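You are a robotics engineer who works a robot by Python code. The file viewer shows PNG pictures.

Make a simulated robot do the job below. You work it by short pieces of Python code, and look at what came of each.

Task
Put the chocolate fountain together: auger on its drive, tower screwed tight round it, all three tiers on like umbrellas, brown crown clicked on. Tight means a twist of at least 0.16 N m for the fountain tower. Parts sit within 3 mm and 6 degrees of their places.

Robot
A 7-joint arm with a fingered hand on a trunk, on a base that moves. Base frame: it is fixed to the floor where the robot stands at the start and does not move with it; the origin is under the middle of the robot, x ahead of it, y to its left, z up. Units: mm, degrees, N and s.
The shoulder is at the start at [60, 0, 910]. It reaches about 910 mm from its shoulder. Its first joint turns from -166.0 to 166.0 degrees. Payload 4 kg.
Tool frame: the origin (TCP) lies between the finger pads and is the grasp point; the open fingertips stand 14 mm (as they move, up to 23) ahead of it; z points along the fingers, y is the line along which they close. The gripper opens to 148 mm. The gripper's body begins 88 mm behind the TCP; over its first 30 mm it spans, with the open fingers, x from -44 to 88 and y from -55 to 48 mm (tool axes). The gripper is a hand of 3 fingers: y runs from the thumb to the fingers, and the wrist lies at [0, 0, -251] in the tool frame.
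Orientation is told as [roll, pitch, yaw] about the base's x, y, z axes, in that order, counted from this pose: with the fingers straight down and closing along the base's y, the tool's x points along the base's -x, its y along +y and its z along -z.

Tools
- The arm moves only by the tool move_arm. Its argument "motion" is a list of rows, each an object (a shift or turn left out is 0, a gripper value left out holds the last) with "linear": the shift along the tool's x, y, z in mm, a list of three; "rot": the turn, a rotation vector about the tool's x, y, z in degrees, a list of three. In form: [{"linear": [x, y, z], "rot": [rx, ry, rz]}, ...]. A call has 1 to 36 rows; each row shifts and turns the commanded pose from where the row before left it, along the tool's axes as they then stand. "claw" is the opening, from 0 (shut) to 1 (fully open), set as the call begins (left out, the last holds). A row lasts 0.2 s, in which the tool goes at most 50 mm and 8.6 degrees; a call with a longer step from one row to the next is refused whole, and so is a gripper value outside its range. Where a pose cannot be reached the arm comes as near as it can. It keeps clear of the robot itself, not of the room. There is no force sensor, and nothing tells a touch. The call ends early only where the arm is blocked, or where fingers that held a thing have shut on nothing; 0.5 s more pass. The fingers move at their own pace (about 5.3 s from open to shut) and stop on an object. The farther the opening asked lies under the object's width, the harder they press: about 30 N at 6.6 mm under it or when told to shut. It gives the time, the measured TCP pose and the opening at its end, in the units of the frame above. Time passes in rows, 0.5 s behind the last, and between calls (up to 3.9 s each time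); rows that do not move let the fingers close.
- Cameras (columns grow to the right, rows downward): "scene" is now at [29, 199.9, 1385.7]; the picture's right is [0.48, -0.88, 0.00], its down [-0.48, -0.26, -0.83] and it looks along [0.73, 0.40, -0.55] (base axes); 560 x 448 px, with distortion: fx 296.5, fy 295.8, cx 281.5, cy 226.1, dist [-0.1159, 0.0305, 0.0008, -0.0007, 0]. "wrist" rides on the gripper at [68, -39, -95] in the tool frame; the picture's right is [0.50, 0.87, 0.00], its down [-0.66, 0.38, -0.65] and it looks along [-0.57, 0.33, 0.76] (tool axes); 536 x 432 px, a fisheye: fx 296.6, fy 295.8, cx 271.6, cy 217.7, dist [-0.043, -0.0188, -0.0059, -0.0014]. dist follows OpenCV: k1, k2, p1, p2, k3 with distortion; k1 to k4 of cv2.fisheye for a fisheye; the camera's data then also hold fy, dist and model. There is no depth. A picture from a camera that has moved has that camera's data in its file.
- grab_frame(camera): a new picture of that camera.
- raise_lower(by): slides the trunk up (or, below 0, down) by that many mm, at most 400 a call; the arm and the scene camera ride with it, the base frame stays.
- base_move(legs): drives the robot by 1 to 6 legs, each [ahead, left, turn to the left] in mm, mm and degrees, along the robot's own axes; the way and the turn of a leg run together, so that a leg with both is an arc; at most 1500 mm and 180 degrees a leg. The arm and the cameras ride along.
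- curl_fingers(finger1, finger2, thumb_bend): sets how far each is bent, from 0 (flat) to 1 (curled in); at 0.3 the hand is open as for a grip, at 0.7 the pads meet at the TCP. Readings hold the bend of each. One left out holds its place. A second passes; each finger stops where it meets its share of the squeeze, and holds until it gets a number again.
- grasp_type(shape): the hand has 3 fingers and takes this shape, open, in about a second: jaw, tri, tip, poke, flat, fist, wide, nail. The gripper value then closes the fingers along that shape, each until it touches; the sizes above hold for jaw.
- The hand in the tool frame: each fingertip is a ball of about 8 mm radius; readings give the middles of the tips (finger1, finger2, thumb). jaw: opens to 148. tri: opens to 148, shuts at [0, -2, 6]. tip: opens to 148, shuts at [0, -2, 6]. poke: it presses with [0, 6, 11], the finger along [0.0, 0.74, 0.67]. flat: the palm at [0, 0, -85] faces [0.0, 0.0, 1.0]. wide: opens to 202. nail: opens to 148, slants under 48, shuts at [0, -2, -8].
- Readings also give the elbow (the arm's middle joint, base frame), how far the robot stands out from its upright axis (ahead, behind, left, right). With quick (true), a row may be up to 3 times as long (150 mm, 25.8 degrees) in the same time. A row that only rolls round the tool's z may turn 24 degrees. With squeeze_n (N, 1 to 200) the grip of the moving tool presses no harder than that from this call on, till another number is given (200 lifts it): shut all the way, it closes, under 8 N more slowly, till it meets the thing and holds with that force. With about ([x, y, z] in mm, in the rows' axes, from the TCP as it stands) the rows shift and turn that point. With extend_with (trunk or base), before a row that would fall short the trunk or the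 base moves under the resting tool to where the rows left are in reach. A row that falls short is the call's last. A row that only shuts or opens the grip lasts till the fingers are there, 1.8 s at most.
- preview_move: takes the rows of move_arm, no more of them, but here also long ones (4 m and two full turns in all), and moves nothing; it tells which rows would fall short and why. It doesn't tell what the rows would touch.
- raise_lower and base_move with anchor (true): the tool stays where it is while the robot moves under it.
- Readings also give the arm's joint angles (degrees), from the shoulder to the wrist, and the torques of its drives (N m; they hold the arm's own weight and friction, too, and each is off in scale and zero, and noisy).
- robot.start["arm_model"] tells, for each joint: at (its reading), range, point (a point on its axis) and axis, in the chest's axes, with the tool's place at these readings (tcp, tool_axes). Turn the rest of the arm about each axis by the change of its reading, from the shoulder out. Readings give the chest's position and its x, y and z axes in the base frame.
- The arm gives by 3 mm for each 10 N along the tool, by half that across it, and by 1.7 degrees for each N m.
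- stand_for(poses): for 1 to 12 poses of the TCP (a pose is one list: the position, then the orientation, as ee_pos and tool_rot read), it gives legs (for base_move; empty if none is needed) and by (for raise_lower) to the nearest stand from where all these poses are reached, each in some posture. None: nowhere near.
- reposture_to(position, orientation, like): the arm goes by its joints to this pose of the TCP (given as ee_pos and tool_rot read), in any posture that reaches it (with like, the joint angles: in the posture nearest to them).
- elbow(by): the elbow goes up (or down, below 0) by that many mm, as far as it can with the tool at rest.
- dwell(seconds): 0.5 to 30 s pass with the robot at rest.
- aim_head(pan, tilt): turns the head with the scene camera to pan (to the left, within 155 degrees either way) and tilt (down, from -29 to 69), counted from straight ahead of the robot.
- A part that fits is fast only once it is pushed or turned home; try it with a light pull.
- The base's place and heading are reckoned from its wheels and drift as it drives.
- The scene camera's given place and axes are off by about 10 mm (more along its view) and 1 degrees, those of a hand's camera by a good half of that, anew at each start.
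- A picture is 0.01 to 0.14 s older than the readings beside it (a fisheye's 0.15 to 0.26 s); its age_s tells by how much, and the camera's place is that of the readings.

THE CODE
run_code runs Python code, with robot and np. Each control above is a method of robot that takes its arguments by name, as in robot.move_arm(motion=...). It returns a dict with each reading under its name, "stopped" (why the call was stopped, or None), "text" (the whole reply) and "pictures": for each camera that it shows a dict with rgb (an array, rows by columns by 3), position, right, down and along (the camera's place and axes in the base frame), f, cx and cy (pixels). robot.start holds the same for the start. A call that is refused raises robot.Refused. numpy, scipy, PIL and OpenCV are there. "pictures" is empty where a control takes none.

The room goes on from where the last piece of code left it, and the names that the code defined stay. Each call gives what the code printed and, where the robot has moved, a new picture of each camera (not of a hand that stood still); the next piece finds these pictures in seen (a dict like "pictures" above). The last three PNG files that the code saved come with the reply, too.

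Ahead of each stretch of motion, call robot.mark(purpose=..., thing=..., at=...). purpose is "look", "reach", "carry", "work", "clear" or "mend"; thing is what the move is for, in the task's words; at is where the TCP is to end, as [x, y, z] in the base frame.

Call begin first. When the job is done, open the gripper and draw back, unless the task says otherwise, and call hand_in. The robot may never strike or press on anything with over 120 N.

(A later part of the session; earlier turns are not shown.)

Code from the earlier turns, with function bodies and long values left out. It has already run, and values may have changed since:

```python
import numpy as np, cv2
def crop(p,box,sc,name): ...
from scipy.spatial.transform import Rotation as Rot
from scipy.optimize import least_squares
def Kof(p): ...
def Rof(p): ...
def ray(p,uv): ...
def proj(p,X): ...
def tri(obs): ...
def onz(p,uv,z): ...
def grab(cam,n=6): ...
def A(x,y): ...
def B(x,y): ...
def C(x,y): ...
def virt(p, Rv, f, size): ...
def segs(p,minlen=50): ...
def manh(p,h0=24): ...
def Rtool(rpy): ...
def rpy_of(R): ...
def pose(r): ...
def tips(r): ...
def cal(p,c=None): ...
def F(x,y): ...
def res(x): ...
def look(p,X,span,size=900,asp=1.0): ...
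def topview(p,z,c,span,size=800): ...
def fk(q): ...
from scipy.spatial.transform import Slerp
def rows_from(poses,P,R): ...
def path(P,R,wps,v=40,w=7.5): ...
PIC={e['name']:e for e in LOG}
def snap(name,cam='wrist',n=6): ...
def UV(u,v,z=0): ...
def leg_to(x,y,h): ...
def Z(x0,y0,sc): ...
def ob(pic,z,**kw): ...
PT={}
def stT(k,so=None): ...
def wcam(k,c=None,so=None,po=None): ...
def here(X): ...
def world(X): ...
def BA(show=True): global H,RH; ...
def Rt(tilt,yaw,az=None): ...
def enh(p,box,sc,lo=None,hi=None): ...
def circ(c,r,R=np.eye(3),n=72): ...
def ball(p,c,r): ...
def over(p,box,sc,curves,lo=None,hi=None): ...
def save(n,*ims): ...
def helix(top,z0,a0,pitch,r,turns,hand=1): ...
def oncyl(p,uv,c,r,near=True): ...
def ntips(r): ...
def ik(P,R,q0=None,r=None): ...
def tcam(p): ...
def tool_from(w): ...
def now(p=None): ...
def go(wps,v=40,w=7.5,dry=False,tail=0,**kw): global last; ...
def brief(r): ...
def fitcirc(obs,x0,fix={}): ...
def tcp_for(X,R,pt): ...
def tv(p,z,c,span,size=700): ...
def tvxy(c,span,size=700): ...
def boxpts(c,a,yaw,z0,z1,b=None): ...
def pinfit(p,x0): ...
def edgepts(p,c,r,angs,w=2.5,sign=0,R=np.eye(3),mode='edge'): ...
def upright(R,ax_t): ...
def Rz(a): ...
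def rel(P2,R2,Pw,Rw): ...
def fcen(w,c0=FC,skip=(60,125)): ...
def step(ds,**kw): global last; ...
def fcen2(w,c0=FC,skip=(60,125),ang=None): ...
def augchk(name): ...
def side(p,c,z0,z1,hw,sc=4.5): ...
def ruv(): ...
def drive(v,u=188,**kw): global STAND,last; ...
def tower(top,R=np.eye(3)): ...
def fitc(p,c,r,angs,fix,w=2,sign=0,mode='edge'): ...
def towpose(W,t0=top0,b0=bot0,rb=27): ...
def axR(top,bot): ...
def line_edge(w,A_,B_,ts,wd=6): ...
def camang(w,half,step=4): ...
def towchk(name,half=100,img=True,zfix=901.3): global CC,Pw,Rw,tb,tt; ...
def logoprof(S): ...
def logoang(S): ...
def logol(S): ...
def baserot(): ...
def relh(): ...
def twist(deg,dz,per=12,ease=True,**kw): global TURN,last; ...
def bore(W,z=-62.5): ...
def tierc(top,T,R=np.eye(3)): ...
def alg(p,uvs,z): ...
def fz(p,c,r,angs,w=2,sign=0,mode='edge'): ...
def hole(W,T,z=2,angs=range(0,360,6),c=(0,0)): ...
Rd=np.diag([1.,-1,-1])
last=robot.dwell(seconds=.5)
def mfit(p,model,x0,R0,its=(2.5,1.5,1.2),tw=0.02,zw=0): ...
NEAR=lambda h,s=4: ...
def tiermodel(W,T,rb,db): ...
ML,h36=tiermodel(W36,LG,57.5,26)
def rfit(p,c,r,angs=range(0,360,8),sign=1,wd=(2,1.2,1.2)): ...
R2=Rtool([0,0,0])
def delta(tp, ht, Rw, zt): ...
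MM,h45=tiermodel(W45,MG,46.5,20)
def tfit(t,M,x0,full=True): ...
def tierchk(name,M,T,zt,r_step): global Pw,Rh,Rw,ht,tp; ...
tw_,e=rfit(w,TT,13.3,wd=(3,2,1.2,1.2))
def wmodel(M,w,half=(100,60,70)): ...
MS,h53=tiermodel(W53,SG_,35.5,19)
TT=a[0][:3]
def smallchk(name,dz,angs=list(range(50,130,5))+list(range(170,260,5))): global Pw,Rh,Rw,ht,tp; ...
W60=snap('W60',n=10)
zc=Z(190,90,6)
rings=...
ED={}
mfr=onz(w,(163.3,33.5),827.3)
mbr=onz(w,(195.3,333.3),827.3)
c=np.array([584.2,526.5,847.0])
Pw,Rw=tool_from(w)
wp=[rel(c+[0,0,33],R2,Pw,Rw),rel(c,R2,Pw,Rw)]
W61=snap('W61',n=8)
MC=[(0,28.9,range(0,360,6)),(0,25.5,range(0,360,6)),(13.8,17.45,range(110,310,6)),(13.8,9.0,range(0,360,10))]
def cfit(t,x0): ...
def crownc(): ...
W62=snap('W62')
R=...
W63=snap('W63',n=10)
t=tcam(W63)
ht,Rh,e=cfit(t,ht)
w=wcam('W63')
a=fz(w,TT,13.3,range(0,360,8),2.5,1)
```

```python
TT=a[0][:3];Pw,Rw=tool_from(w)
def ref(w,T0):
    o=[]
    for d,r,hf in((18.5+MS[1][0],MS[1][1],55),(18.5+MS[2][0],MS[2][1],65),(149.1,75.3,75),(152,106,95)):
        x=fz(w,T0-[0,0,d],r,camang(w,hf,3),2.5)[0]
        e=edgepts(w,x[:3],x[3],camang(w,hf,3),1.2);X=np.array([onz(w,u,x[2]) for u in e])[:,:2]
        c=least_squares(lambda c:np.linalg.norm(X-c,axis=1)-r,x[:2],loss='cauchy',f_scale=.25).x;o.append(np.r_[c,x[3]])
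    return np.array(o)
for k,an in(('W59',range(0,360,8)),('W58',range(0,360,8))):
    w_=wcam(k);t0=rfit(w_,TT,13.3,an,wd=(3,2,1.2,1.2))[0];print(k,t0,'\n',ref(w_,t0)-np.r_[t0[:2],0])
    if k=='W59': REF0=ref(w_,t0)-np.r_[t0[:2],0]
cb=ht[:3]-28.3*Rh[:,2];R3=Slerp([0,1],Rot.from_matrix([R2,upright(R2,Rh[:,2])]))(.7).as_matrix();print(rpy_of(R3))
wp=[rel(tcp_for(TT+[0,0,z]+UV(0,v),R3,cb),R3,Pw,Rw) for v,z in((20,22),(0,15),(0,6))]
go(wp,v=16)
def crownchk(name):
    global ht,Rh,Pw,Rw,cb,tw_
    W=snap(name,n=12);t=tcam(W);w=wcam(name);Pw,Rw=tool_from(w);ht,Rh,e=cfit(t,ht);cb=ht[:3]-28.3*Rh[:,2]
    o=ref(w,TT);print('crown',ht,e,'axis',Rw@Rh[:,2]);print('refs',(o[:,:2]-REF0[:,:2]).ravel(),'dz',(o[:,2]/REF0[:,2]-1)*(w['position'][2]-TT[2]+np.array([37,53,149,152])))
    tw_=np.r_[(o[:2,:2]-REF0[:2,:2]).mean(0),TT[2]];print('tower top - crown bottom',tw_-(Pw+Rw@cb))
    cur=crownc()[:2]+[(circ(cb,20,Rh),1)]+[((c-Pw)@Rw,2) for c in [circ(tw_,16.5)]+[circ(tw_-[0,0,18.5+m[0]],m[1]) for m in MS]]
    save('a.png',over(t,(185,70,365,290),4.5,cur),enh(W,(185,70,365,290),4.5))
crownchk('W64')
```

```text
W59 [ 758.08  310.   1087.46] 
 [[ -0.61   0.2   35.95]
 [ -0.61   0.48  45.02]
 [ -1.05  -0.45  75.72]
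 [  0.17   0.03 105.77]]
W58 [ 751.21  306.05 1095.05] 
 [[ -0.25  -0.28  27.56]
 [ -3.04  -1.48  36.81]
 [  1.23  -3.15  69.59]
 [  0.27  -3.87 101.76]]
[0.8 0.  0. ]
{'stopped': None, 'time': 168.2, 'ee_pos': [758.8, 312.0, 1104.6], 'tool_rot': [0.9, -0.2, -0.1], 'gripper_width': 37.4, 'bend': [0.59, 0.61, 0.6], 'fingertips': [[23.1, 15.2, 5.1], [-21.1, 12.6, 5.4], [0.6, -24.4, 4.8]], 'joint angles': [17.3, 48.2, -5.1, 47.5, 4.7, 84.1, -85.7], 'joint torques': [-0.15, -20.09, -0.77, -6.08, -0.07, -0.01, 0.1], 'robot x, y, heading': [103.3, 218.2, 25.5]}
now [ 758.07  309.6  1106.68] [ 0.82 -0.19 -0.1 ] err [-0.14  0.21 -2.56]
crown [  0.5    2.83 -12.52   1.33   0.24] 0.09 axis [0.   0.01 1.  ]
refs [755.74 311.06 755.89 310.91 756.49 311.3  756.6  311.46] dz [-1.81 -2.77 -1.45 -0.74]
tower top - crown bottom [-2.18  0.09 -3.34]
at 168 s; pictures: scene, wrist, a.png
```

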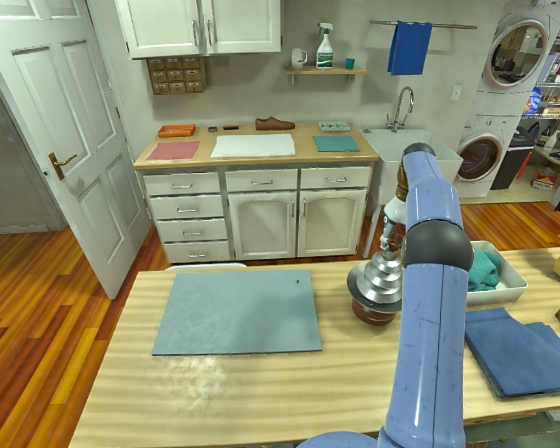

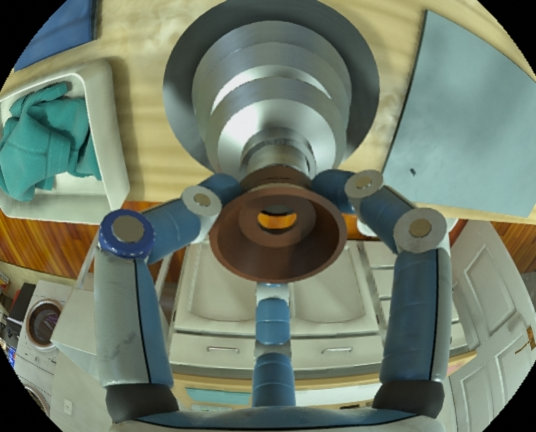

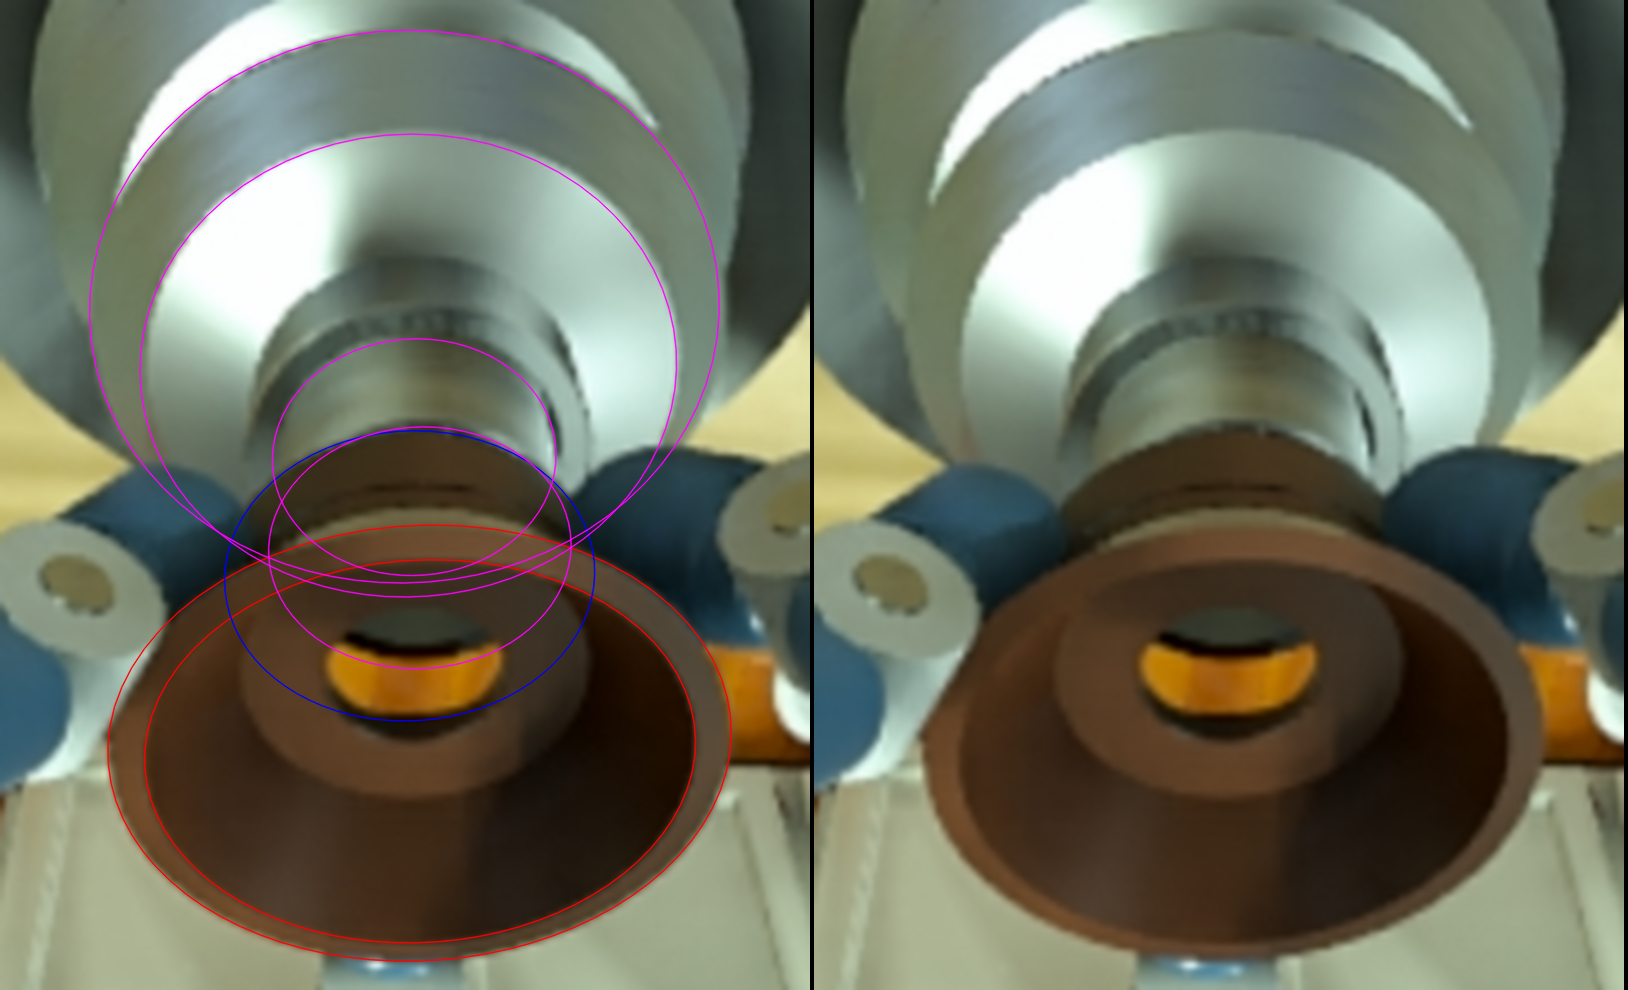

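```python
W=PIC['W64']['p'];t=tcam(W);w=wcam('W64');zq=Z(185,70,4.5)
for z in(1087.6,1086.5,1085.5,1084.5):
    T0=np.r_[TT[:2],z];o=ref(w,T0);c=np.r_[(o[:2,:2]-REF0[:2,:2]).mean(0),z]
    far=onz(w,zq(412,655),z);near=onz(w,zq(425,420),z-.7);print(z,c,c-(Pw+Rw@cb),'far r',np.linalg.norm(far-c).round(2),'near r',np.linalg.norm((near-c)[:2]).round(2))
ct=(Pw+Rw@cb);print('crown near r',np.linalg.norm(onz(w,zq(420,432),ct[2])-ct),'far inner r',np.linalg.norm(onz(w,zq(410,716),ct[2])-ct))
save('a.png',enh(W,(230,130,325,245),10))
```

```text
1087.6 [ 755.81  310.98 1087.6 ] [-2.18  0.09 -3.34] far r 14.37 near r 16.9
1086.5 [ 756.    311.19 1086.5 ] [-2.    0.3  -4.44] far r 15.08 near r 16.5
1085.5 [ 756.18  311.36 1085.5 ] [-1.81  0.47 -5.44] far r 15.71 near r 16.14
1084.5 [ 756.39  311.51 1084.5 ] [-1.61  0.62 -6.44] far r 16.33 near r 15.79
crown near r 19.798323648106482 far inner r 19.095643961013078
at 168 s; pictures: a.png
```

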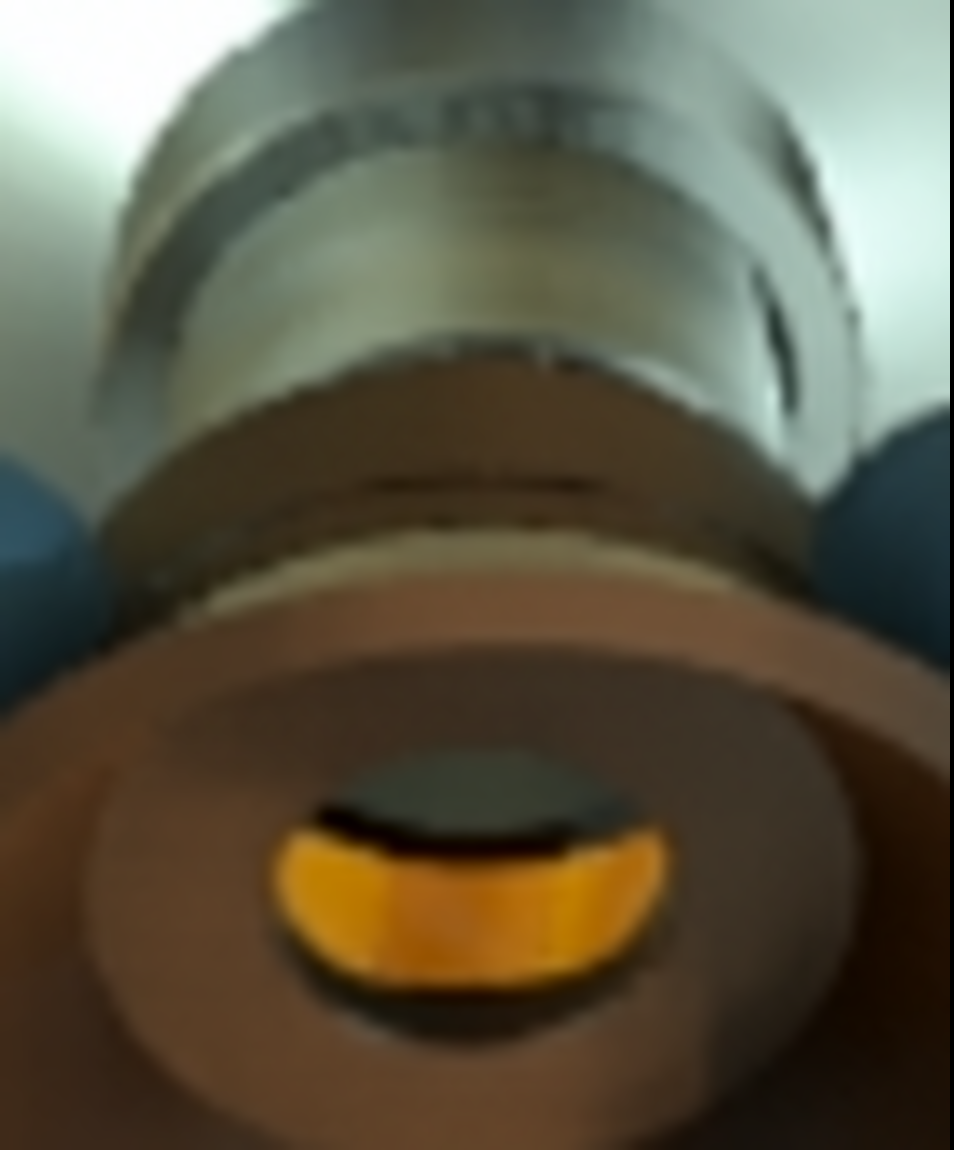

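```python
TT=np.array([756.2,311.4,1086.0])
step([[-1.8,.5,-1.5],[0,0,-1.5],[0,0,-1]])
crownchk('W65')
```

```text
{'stopped': None, 'time': 169.1, 'ee_pos': [758.4, 311.8, 1102.2], 'tool_rot': [0.8, -0.3, -0.1], 'gripper_width': 37.4, 'bend': [0.59, 0.61, 0.6], 'fingertips': [[24.1, 14.6, 5.0], [-21.1, 12.6, 5.4], [0.6, -24.4, 4.8]], 'joint angles': [17.2, 47.9, -5.1, 48.7, 4.6, 83.2, -85.7], 'joint torques': [0.41, -18.34, -0.45, -5.85, -0.03, -0.08, -0.02], 'robot x, y, heading': [103.3, 218.2, 25.5]}
crown [  0.57   2.79 -12.58   1.38   0.25] 0.09 axis [-0.    0.01  1.  ]
refs [756.87 310.56 756.78 310.42 757.05 310.43 756.83 310.3 ] dz [0.33 1.84 0.5  1.25]
tower top - crown bottom [ 0.01 -0.77 -1.84]
at 169 s; pictures: scene, wrist, a.png
```

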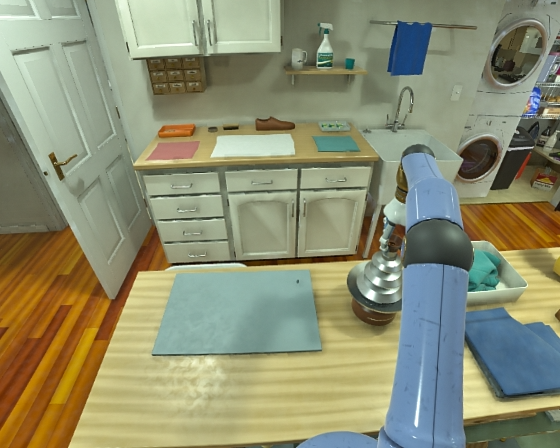

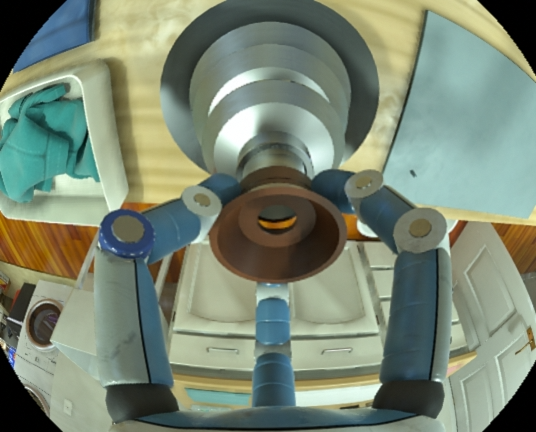

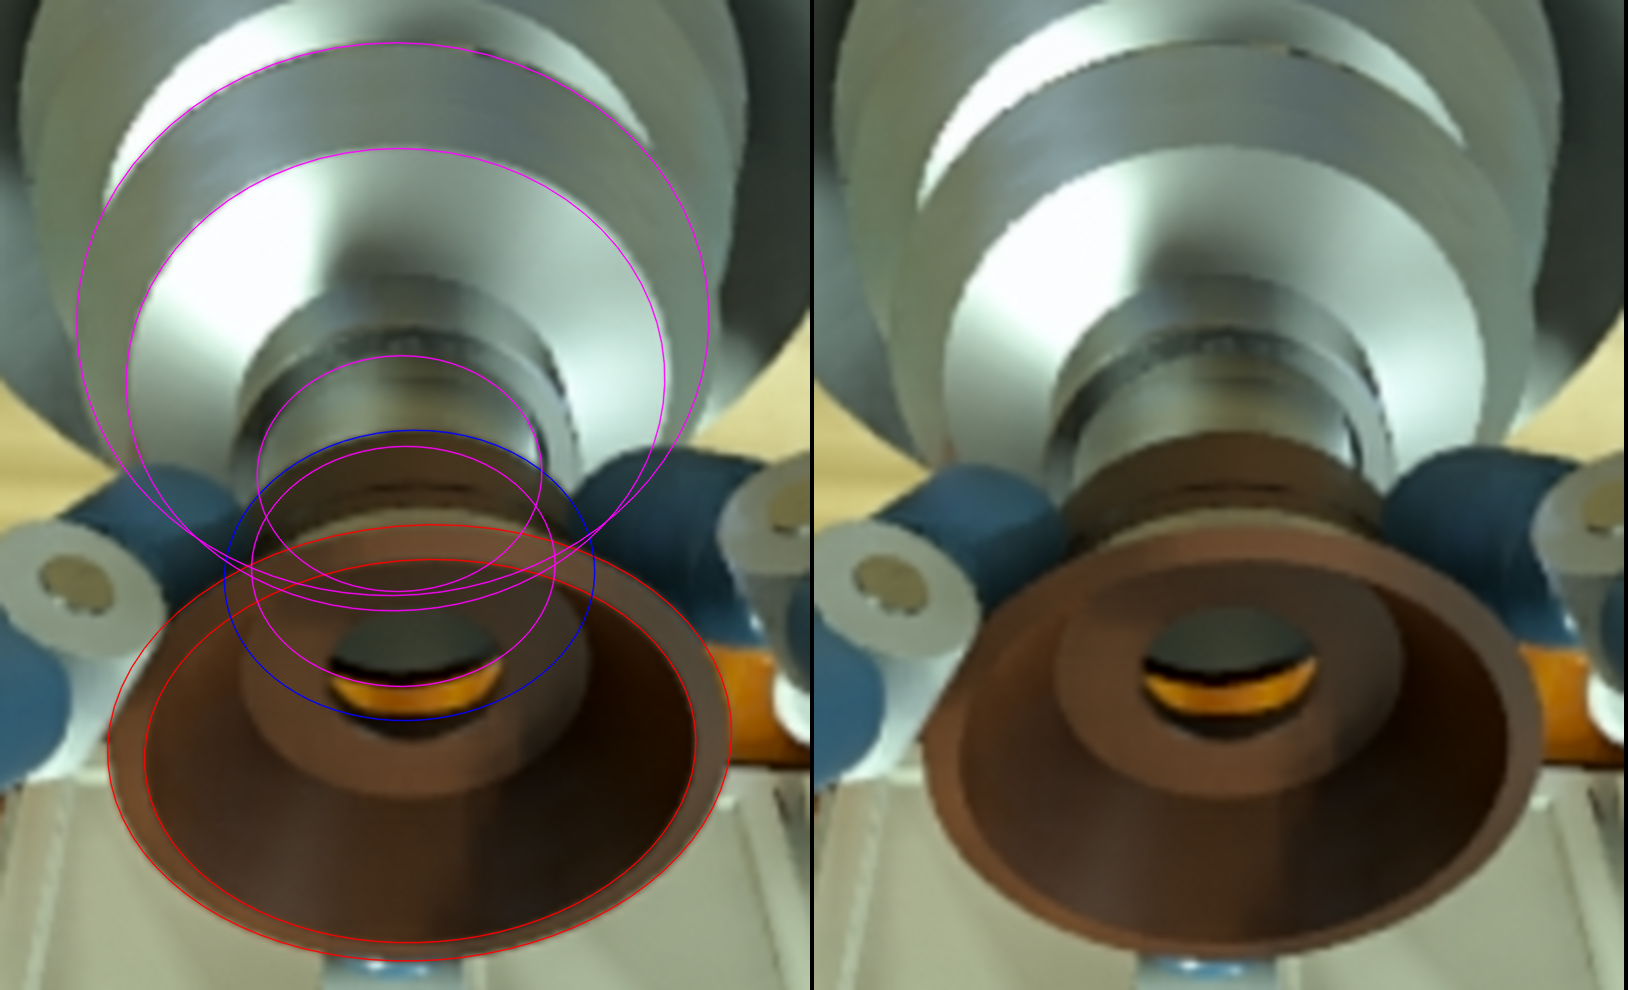

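```python
robot.mark(purpose='work',thing='brown crown',at=list(now()[0]+[0,0,-14]))
step([[0,-.6,-1.5],[0,0,-1.5],[0,0,-1.5],[0,0,-1.5],[0,0,-2]])
crownchk('W66')
```

```text
{'stopped': None, 'time': 170.4, 'ee_pos': [756.4, 312.4, 1092.2], 'tool_rot': [0.8, -0.2, -0.1], 'gripper_width': 37.7, 'bend': [0.59, 0.62, 0.6], 'fingertips': [[25.5, 13.4, 5.6], [-19.8, 11.6, 4.8], [0.6, -24.4, 4.8]], 'joint angles': [17.2, 47.8, -5.0, 50.2, 4.6, 81.7, -85.8], 'joint torques': [0.04, -19.29, -0.32, -5.97, 0.15, -0.11, 0.02], 'robot x, y, heading': [103.3, 218.2, 25.5]}
crown [  1.36   2.35 -13.12   1.6    0.23] 0.08 axis [0.   0.01 1.  ]
refs [756.38 310.91 756.32 310.79 756.39 310.86 756.07 310.75] dz [1.11 2.87 0.63 1.59]
tower top - crown bottom [1.13 0.67 5.8 ]
at 170 s; pictures: scene, wrist, a.png
```

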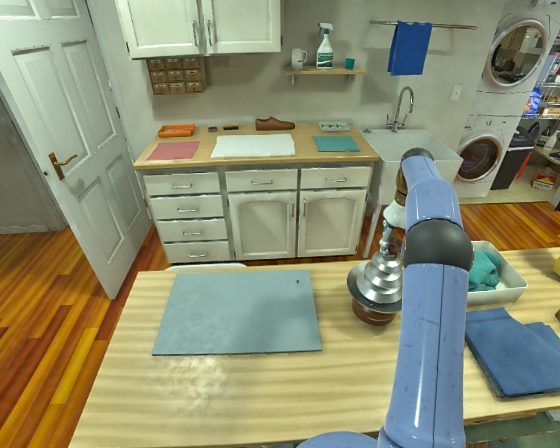

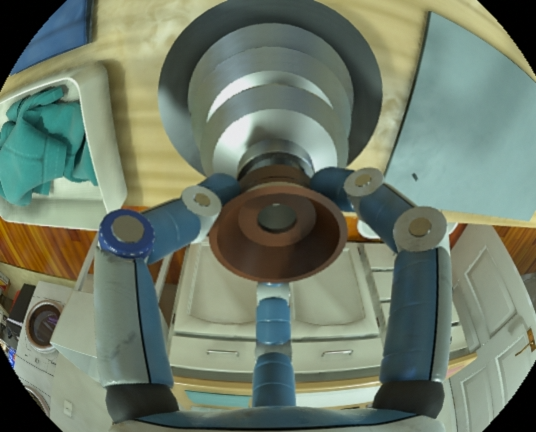

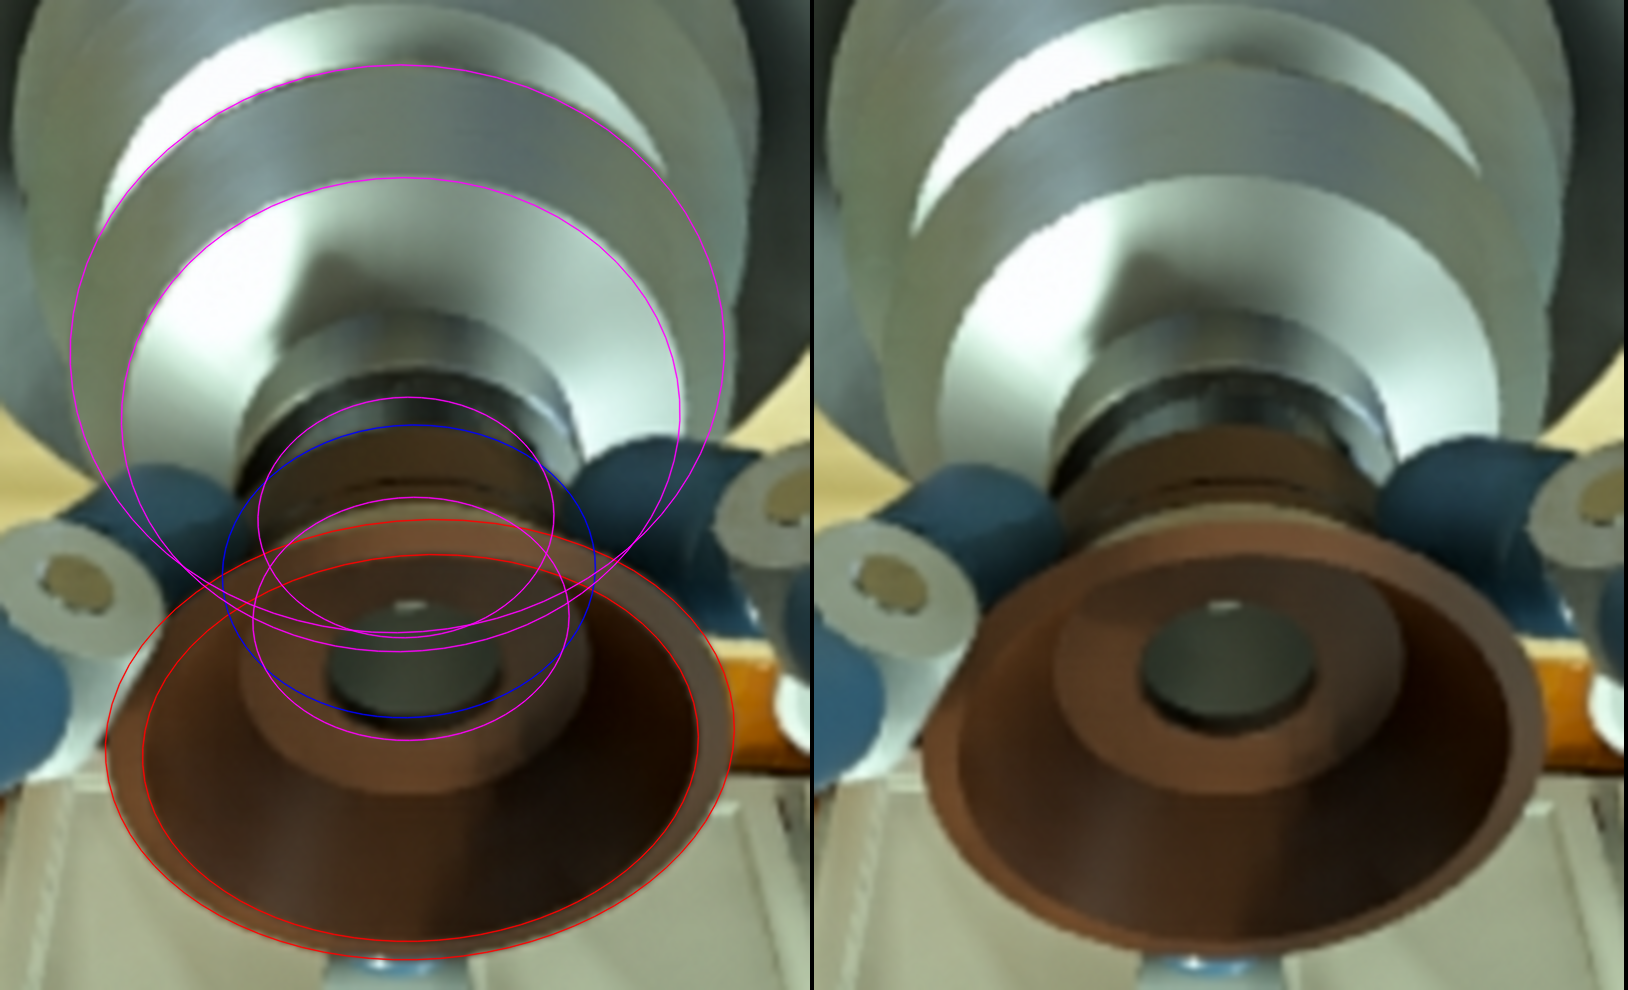

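```python
TT[2]=1087.0
step([[.4,.2,-1],[0,0,-1.5],[0,0,-1.5]],squeeze_n=30);crownchk('W67')
for i in range(3):
    if last['joint torques'][1]>-8: break
    step([[0,0,-1.5],[0,0,-1.5]]);crownchk('W68%d'%i)
```

```text
{'stopped': None, 'time': 171.2, 'ee_pos': [756.9, 311.7, 1091.4], 'tool_rot': [0.9, -0.3, -0.1], 'gripper_width': 37.8, 'bend': [0.6, 0.62, 0.6], 'fingertips': [[24.5, 14.5, 4.8], [-19.5, 11.3, 4.1], [0.6, -24.4, 4.8]], 'joint angles': [17.3, 47.9, -5.0, 50.6, 4.6, 81.3, -85.9], 'joint torques': [-0.38, -16.5, 0.32, -5.41, 0.31, -0.36, 0.01], 'robot x, y, heading': [103.2, 218.2, 25.5]}
crown [  1.38   2.27 -13.83   0.67   0.29] 0.08 axis [-0. -0.  1.]
refs [756.57 310.82 756.65 310.74 757.21 311.15 757.16 311.14] dz [ 0.1   0.7  -0.57  0.42]
tower top - crown bottom [1.08 0.48 8.58]
{'stopped': None, 'time': 171.8, 'ee_pos': [756.9, 311.8, 1091.0], 'tool_rot': [0.9, -0.3, 0.0], 'gripper_width': 38.1, 'bend': [0.6, 0.62, 0.6], 'fingertips': [[24.5, 14.5, 4.8], [-19.5, 11.3, 4.1], [0.6, -24.4, 4.8]], 'joint angles': [17.3, 47.9, -5.0, 50.8, 4.6, 81.1, -85.8], 'joint torques': [-1.63, -13.47, 0.82, -3.21, 0.47, -0.56, 0.01], 'robot x, y, heading': [103.3, 218.2, 25.5]}
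crown [  1.3    2.4  -14.19   0.9    0.53] 0.09 axis [0. 0. 1.]
refs [756.99 311.28 757.13 311.05 757.67 311.04 757.56 310.8 ] dz [-0.04  0.4  -0.5   0.66]
tower top - crown bottom [1.56 0.63 8.4 ]
{'stopped': None, 'time': 172.4, 'ee_pos': [757.5, 310.4, 1089.7], 'tool_rot': [0.9, -0.4, 0.0], 'gripper_width': 38.1, 'bend': [0.6, 0.63, 0.6], 'fingertips': [[24.5, 14.5, 4.8], [-19.5, 11.3, 4.1], [0.6, -24.4, 4.8]], 'joint angles': [17.3, 47.9, -5.0, 50.8, 4.6, 80.9, -85.9], 'joint torques': [-0.66, -10.69, -0.01, -1.85, 0.26, -0.48, 0.01], 'robot x, y, heading': [103.2, 218.2, 25.5]}
crown [  1.32   2.33 -14.45   1.01   0.48] 0.08 axis [-0.  0.  1.]
refs [756.94 311.16 756.99 311.02 757.64 310.96 757.62 310.72] dz [-0.17  1.76 -0.22  0.77]
tower top - crown bottom [1.42 0.77 8.44]
{'stopped': None, 'time': 173.0, 'ee_pos': [757.4, 310.5, 1089.2], 'tool_rot': [0.9, -0.6, -0.2], 'gripper_width': 38.1, 'bend': [0.6, 0.63, 0.6], 'fingertips': [[24.5, 14.5, 4.8], [-19.5, 11.3, 4.1], [0.6, -24.4, 4.8]], 'joint angles': [17.3, 47.8, -5.0, 51.0, 4.5, 80.7, -85.8], 'joint torques': [-1.34, -7.55, 0.5, -0.29, 0.54, -0.19, 0.07], 'robot x, y, heading': [103.3, 218.2, 25.5]}
crown [  1.34   1.91 -15.58   0.85   1.35] 0.07 axis [ 0.01 -0.    1.  ]
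refs [756.42 311.09 756.42 311.   756.86 311.3  756.79 311.22] dz [-0.03  0.55 -0.17  0.68]
tower top - crown bottom [1.76 1.12 8.22]
at 173 s; pictures: scene, wrist, a.png
```

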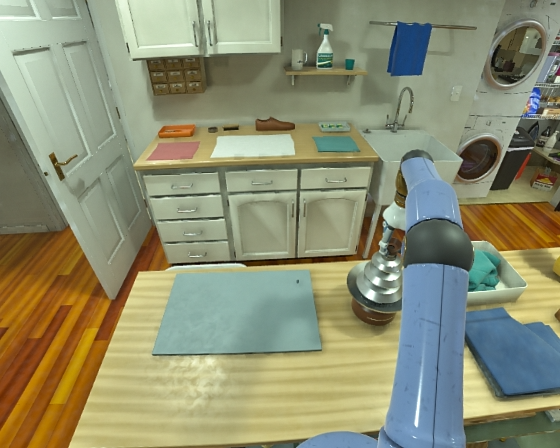

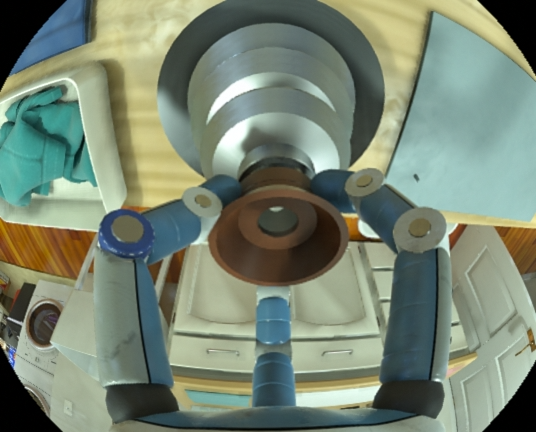

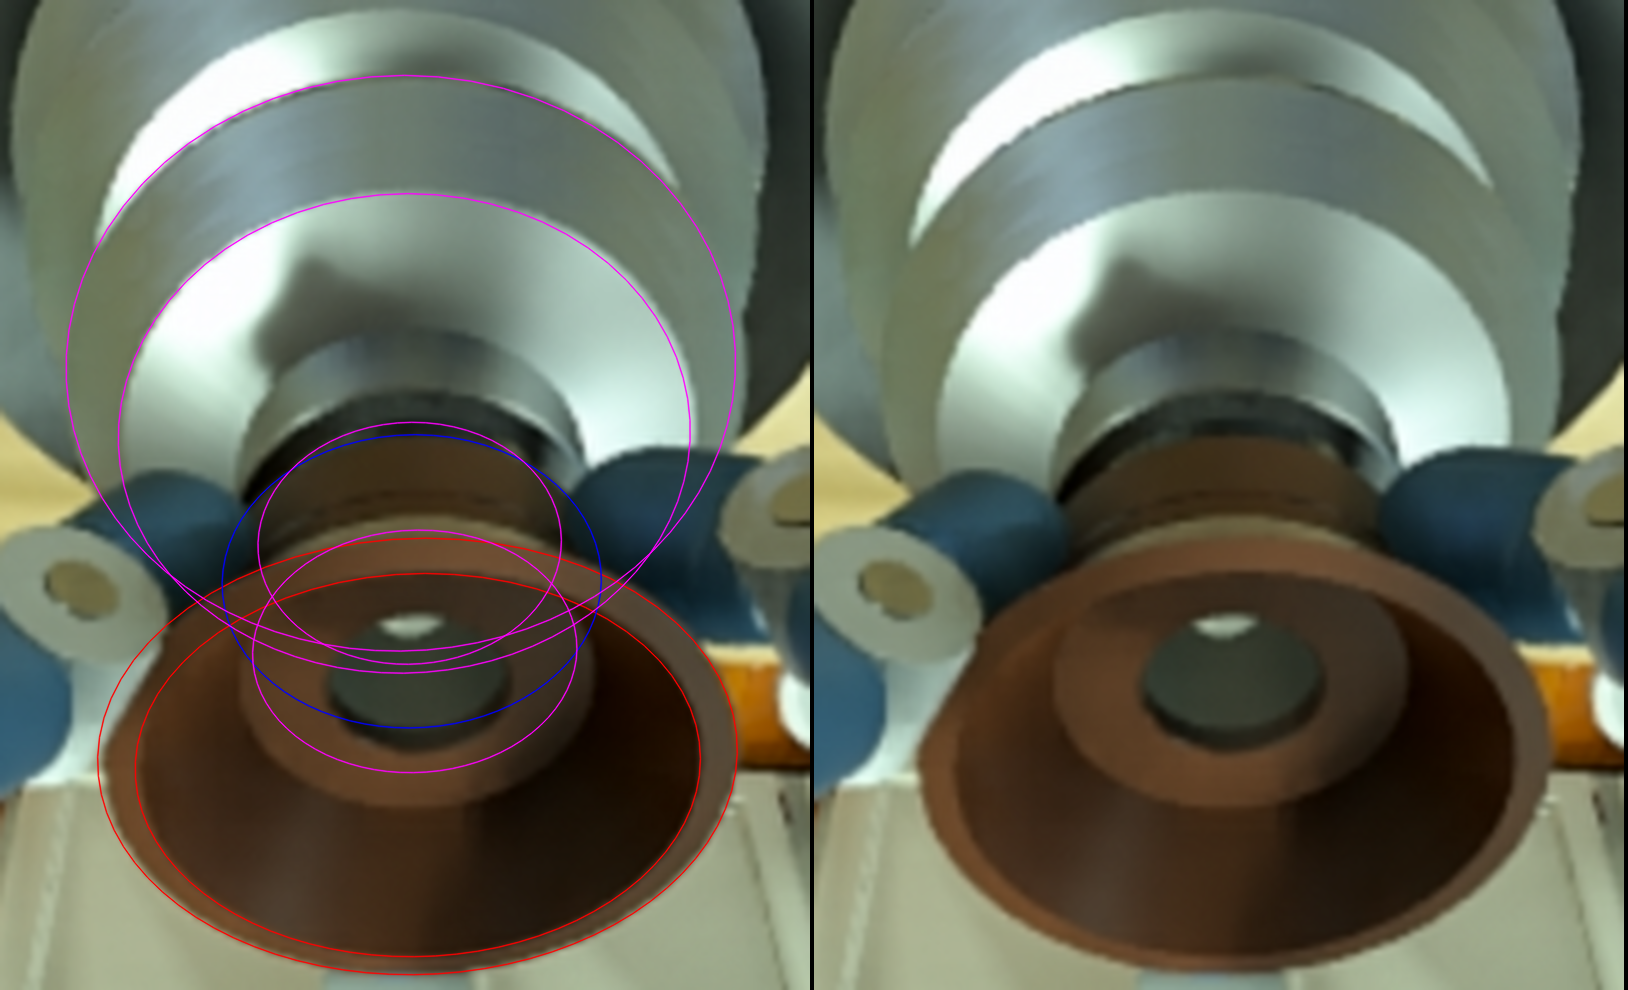

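```python
step([[0,0,3],[0,0,3],[0,0,2]]);crownchk('W69')
step([[0,0,1],[0,0,1]]);crownchk('W70')
if last['joint torques'][1]>-22: step([[0,0,1],[0,0,.7]]);crownchk('W71')
```

```text
{'stopped': None, 'time': 173.7, 'ee_pos': [757.6, 310.6, 1090.2], 'tool_rot': [0.9, -0.3, -0.1], 'gripper_width': 38.1, 'bend': [0.6, 0.63, 0.6], 'fingertips': [[24.5, 14.5, 4.8], [-19.5, 11.3, 4.1], [0.6, -24.4, 4.8]], 'joint angles': [17.3, 47.9, -4.9, 50.5, 4.5, 81.4, -85.8], 'joint torques': [-1.17, -16.85, 0.55, -5.35, 0.62, -0.35, 0.1], 'robot x, y, heading': [103.3, 218.2, 25.5]}
crown [  1.29   2.37 -14.49   0.93   0.42] 0.08 axis [0. 0. 1.]
refs [756.89 309.19 756.8  309.   756.8  309.   756.41 308.86] dz [0.69 1.62 0.94 1.84]
tower top - crown bottom [1.5  0.86 7.56]
{'stopped': None, 'time': 174.4, 'ee_pos': [757.1, 311.3, 1090.7], 'tool_rot': [0.9, -0.2, -0.1], 'gripper_width': 38.1, 'bend': [0.6, 0.63, 0.6], 'fingertips': [[24.5, 14.5, 4.8], [-19.5, 11.3, 4.1], [0.6, -24.4, 4.8]], 'joint angles': [17.3, 48.0, -4.9, 50.4, 4.5, 81.5, -85.8], 'joint torques': [-1.55, -18.99, 0.51, -6.63, 0.62, -0.53, 0.1], 'robot x, y, heading': [103.2, 218.2, 25.5]}
crown [  1.26   2.37 -13.99   0.77   0.1 ] 0.08 axis [-0. -0.  1.]
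refs [756.94 309.2  756.85 309.   757.04 309.03 756.68 308.82] dz [0.82 2.33 0.92 1.64]
tower top - crown bottom [1.31 0.73 7.74]
{'stopped': None, 'time': 175.0, 'ee_pos': [757.2, 311.3, 1090.9], 'tool_rot': [0.9, -0.1, -0.1], 'gripper_width': 38.1, 'bend': [0.6, 0.63, 0.6], 'fingertips': [[24.5, 14.5, 4.8], [-19.5, 11.3, 4.1], [0.6, -24.4, 4.8]], 'joint angles': [17.3, 48.0, -4.9, 50.3, 4.5, 81.6, -85.8], 'joint torques': [-1.37, -20.25, 0.46, -7.73, 0.64, -0.59, 0.09], 'robot x, y, heading': [103.2, 218.2, 25.5]}
crown [  1.37   2.31 -13.87   0.99   0.23] 0.07 axis [0. 0. 1.]
refs [757.35 311.27 757.27 311.08 757.45 311.05 757.17 310.88] dz [-0.03  2.14  0.53  1.18]
tower top - crown bottom [1.33 0.83 8.04]
at 175 s; pictures: scene, wrist, a.png
```

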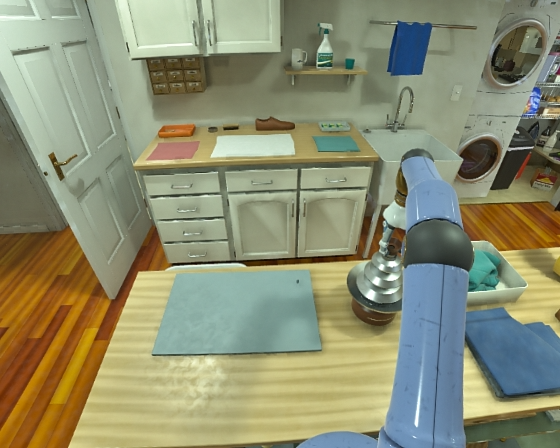

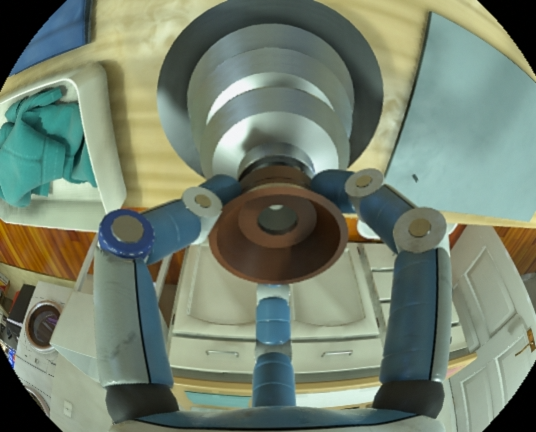

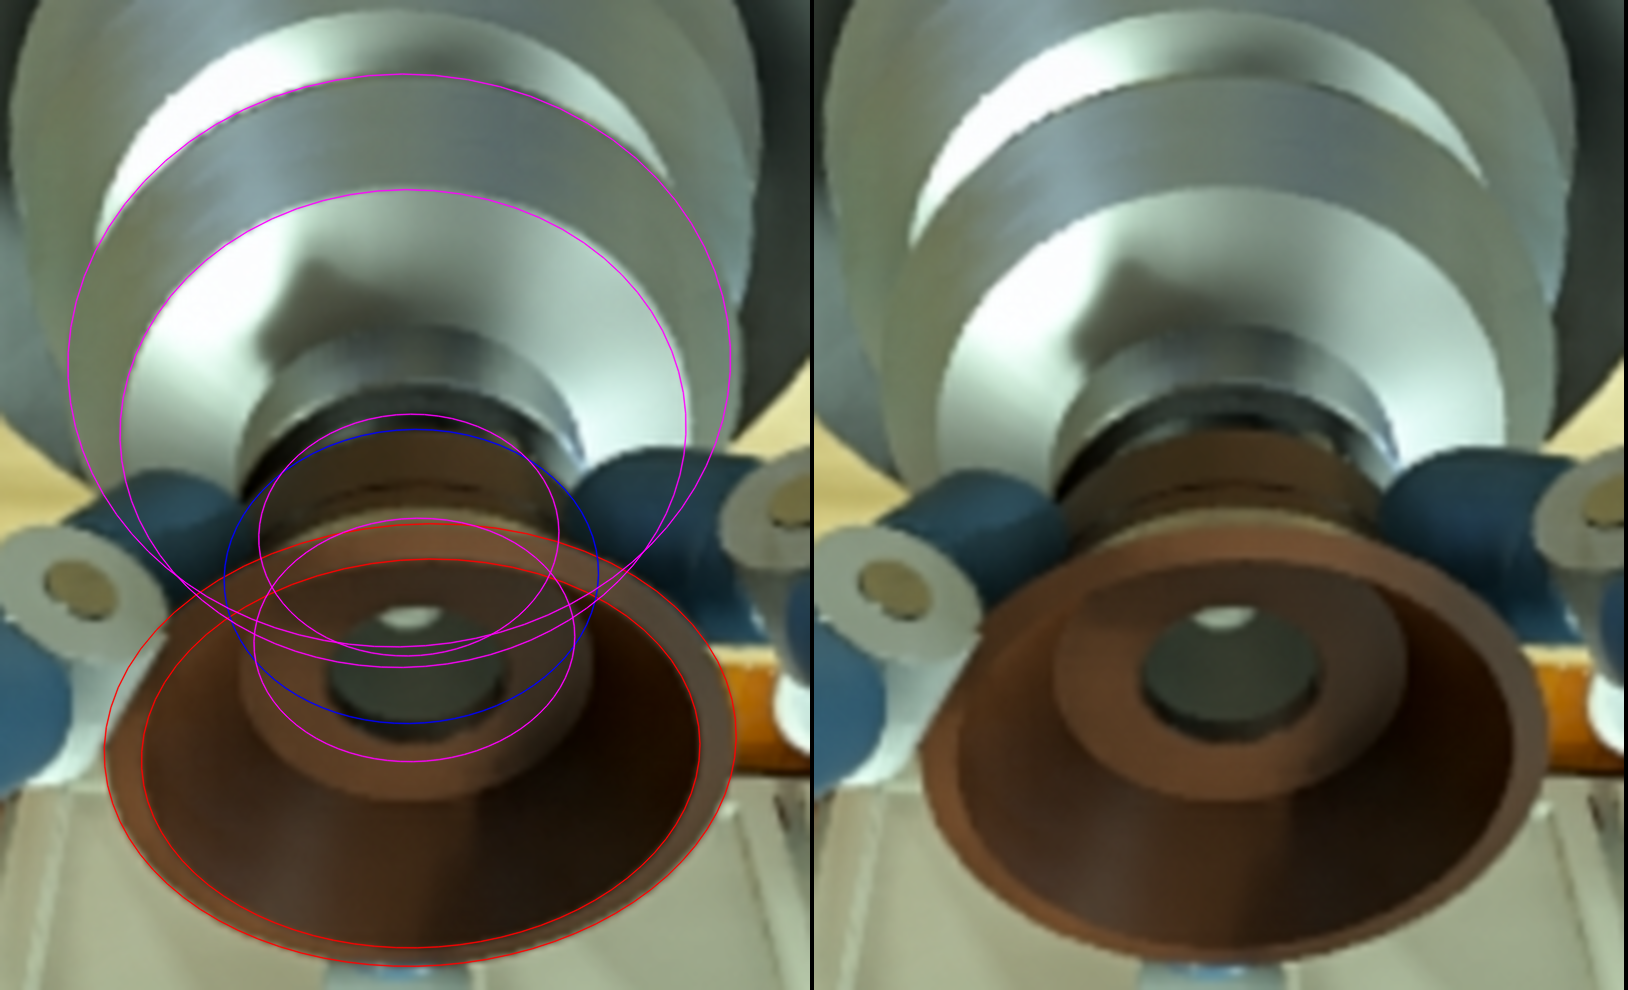

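```python
robot.mark(purpose='work',thing='brown crown (light pull to check the click)',at=[757.2,311.3,1092.5])
step([[0,0,1.25],[0,0,1.25]])
print(last['joint torques'],last['fingertips'])
crownchk('cp9')
```

```text
{'stopped': None, 'time': 175.8, 'ee_pos': [757.6, 311.5, 1091.2], 'tool_rot': [0.9, 0.0, -0.1], 'gripper_width': 38.1, 'bend': [0.6, 0.63, 0.6], 'fingertips': [[24.5, 14.5, 4.8], [-19.5, 11.3, 4.1], [0.6, -24.4, 4.8]], 'joint angles': [17.4, 48.1, -4.8, 50.1, 4.6, 81.9, -85.8], 'joint torques': [-1.46, -22.46, 0.48, -8.79, 0.61, -0.51, 0.07], 'robot x, y, heading': [103.3, 218.2, 25.5]}
[-1.46, -22.46, 0.48, -8.79, 0.61, -0.51, 0.07] [[24.5, 14.5, 4.8], [-19.5, 11.3, 4.1], [0.6, -24.4, 4.8]]
crown [  1.39   2.31 -13.58   0.9    0.09] 0.09 axis [ 0. -0.  1.]
refs [756.47 310.16 756.47 309.97 756.74 310.2  756.61 310.12] dz [-0.24  1.33  0.07  0.59]
tower top - crown bottom [1.17 0.66 8.61]
at 176 s; pictures: scene, wrist, a.png
```

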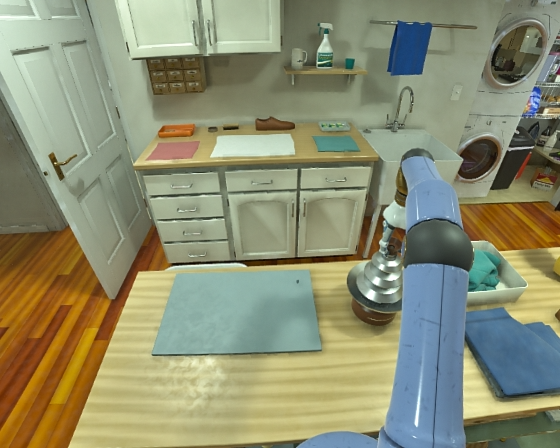

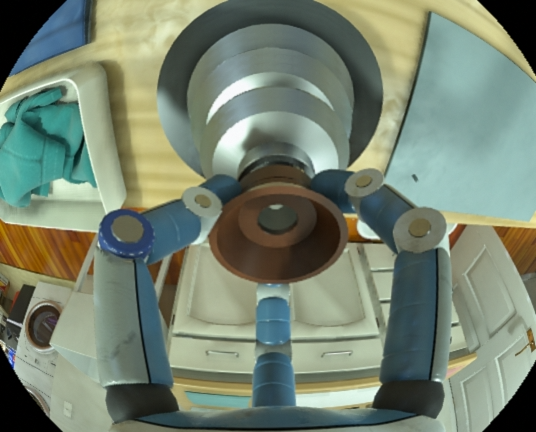

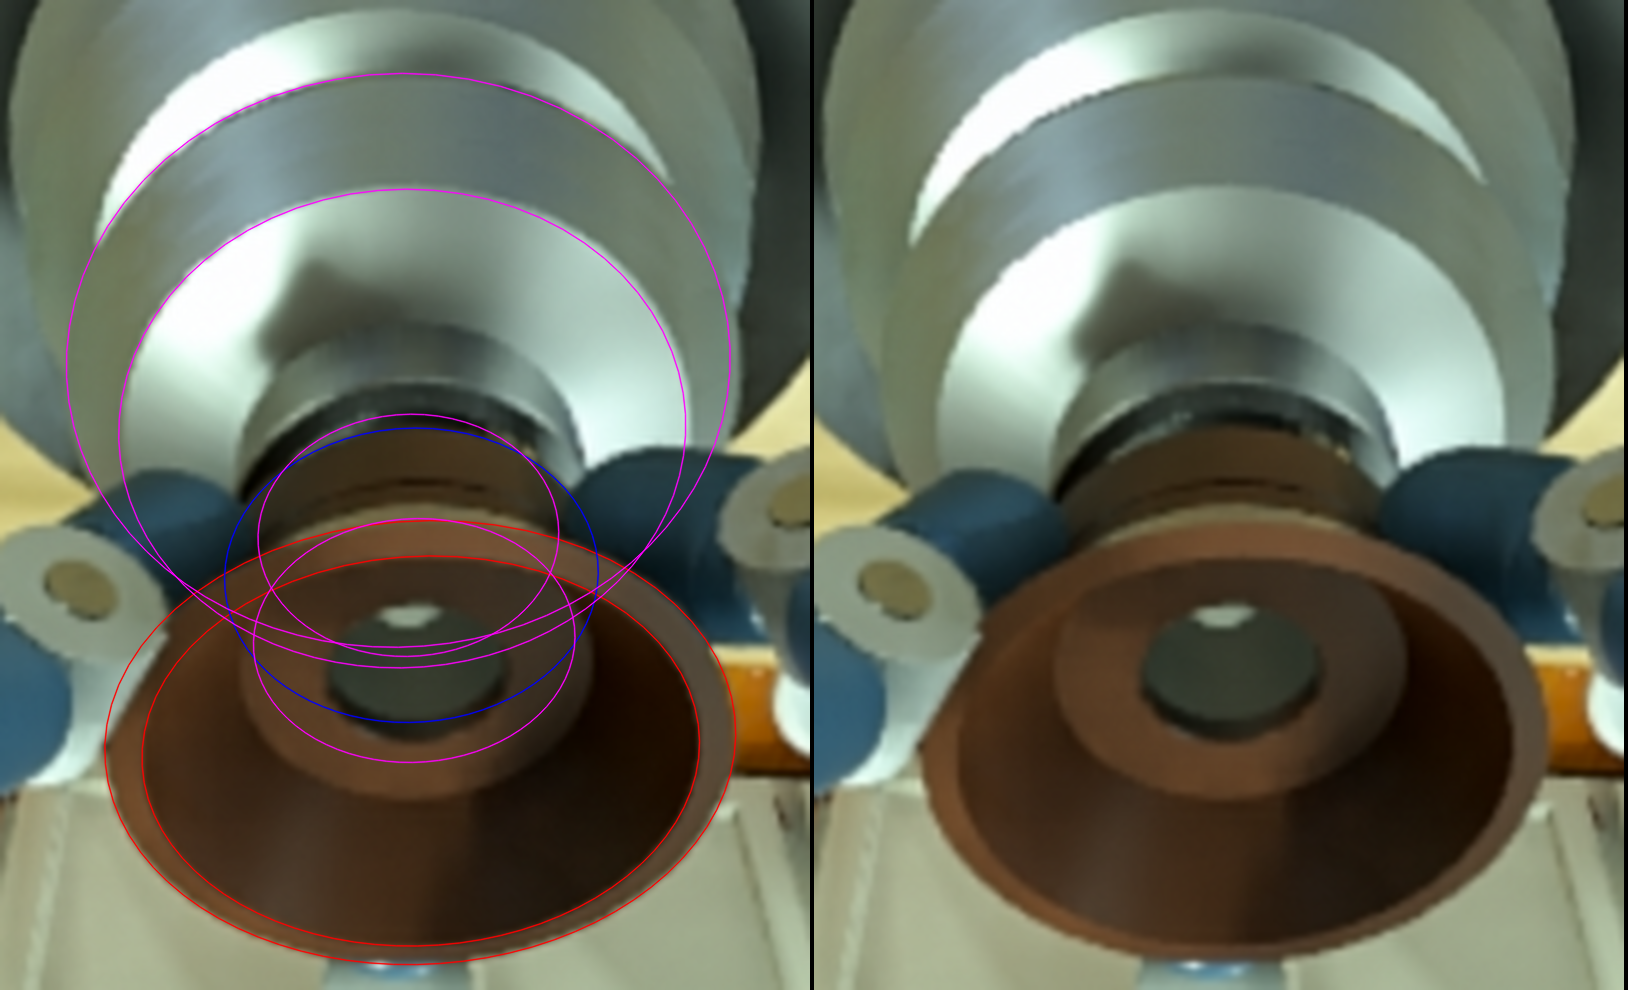

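```python
step([[0,0,2.0]])
print(last['joint torques'],last['fingertips'])
crownchk('cp10')
s0=robot.start['pictures']['scene']
from PIL import Image
Image.fromarray(s0['rgb']).resize((1680,1344),Image.LANCZOS).save('b.png')
save('c.png',enh(seen['wrist'],(380,140,460,220),8),enh(seen['scene'],(260,250,340,330),8))
```

```text
{'stopped': None, 'time': 176.3, 'ee_pos': [757.8, 311.3, 1091.9], 'tool_rot': [0.9, 0.0, -0.1], 'gripper_width': 37.9, 'bend': [0.6, 0.63, 0.6], 'fingertips': [[24.5, 14.5, 4.8], [-19.5, 11.3, 4.1], [0.6, -24.4, 4.8]], 'joint angles': [17.4, 48.2, -4.8, 49.9, 4.6, 82.0, -85.8], 'joint torques': [-1.35, -23.3, 0.42, -9.01, 0.57, -0.47, 0.05], 'robot x, y, heading': [103.3, 218.2, 25.5]}
[-1.35, -23.3, 0.42, -9.01, 0.57, -0.47, 0.05] [[24.5, 14.5, 4.8], [-19.5, 11.3, 4.1], [0.6, -24.4, 4.8]]
crown [  1.48   2.27 -13.54   1.14   0.26] 0.08 axis [0. 0. 1.]
refs [756.81 310.17 756.75 310.09 756.97 310.23 756.84 310.18] dz [0.8  1.2  0.07 0.71]
tower top - crown bottom [1.31 0.77 8.48]
at 176 s; pictures: scene, wrist, a.png, b.png, c.png
```

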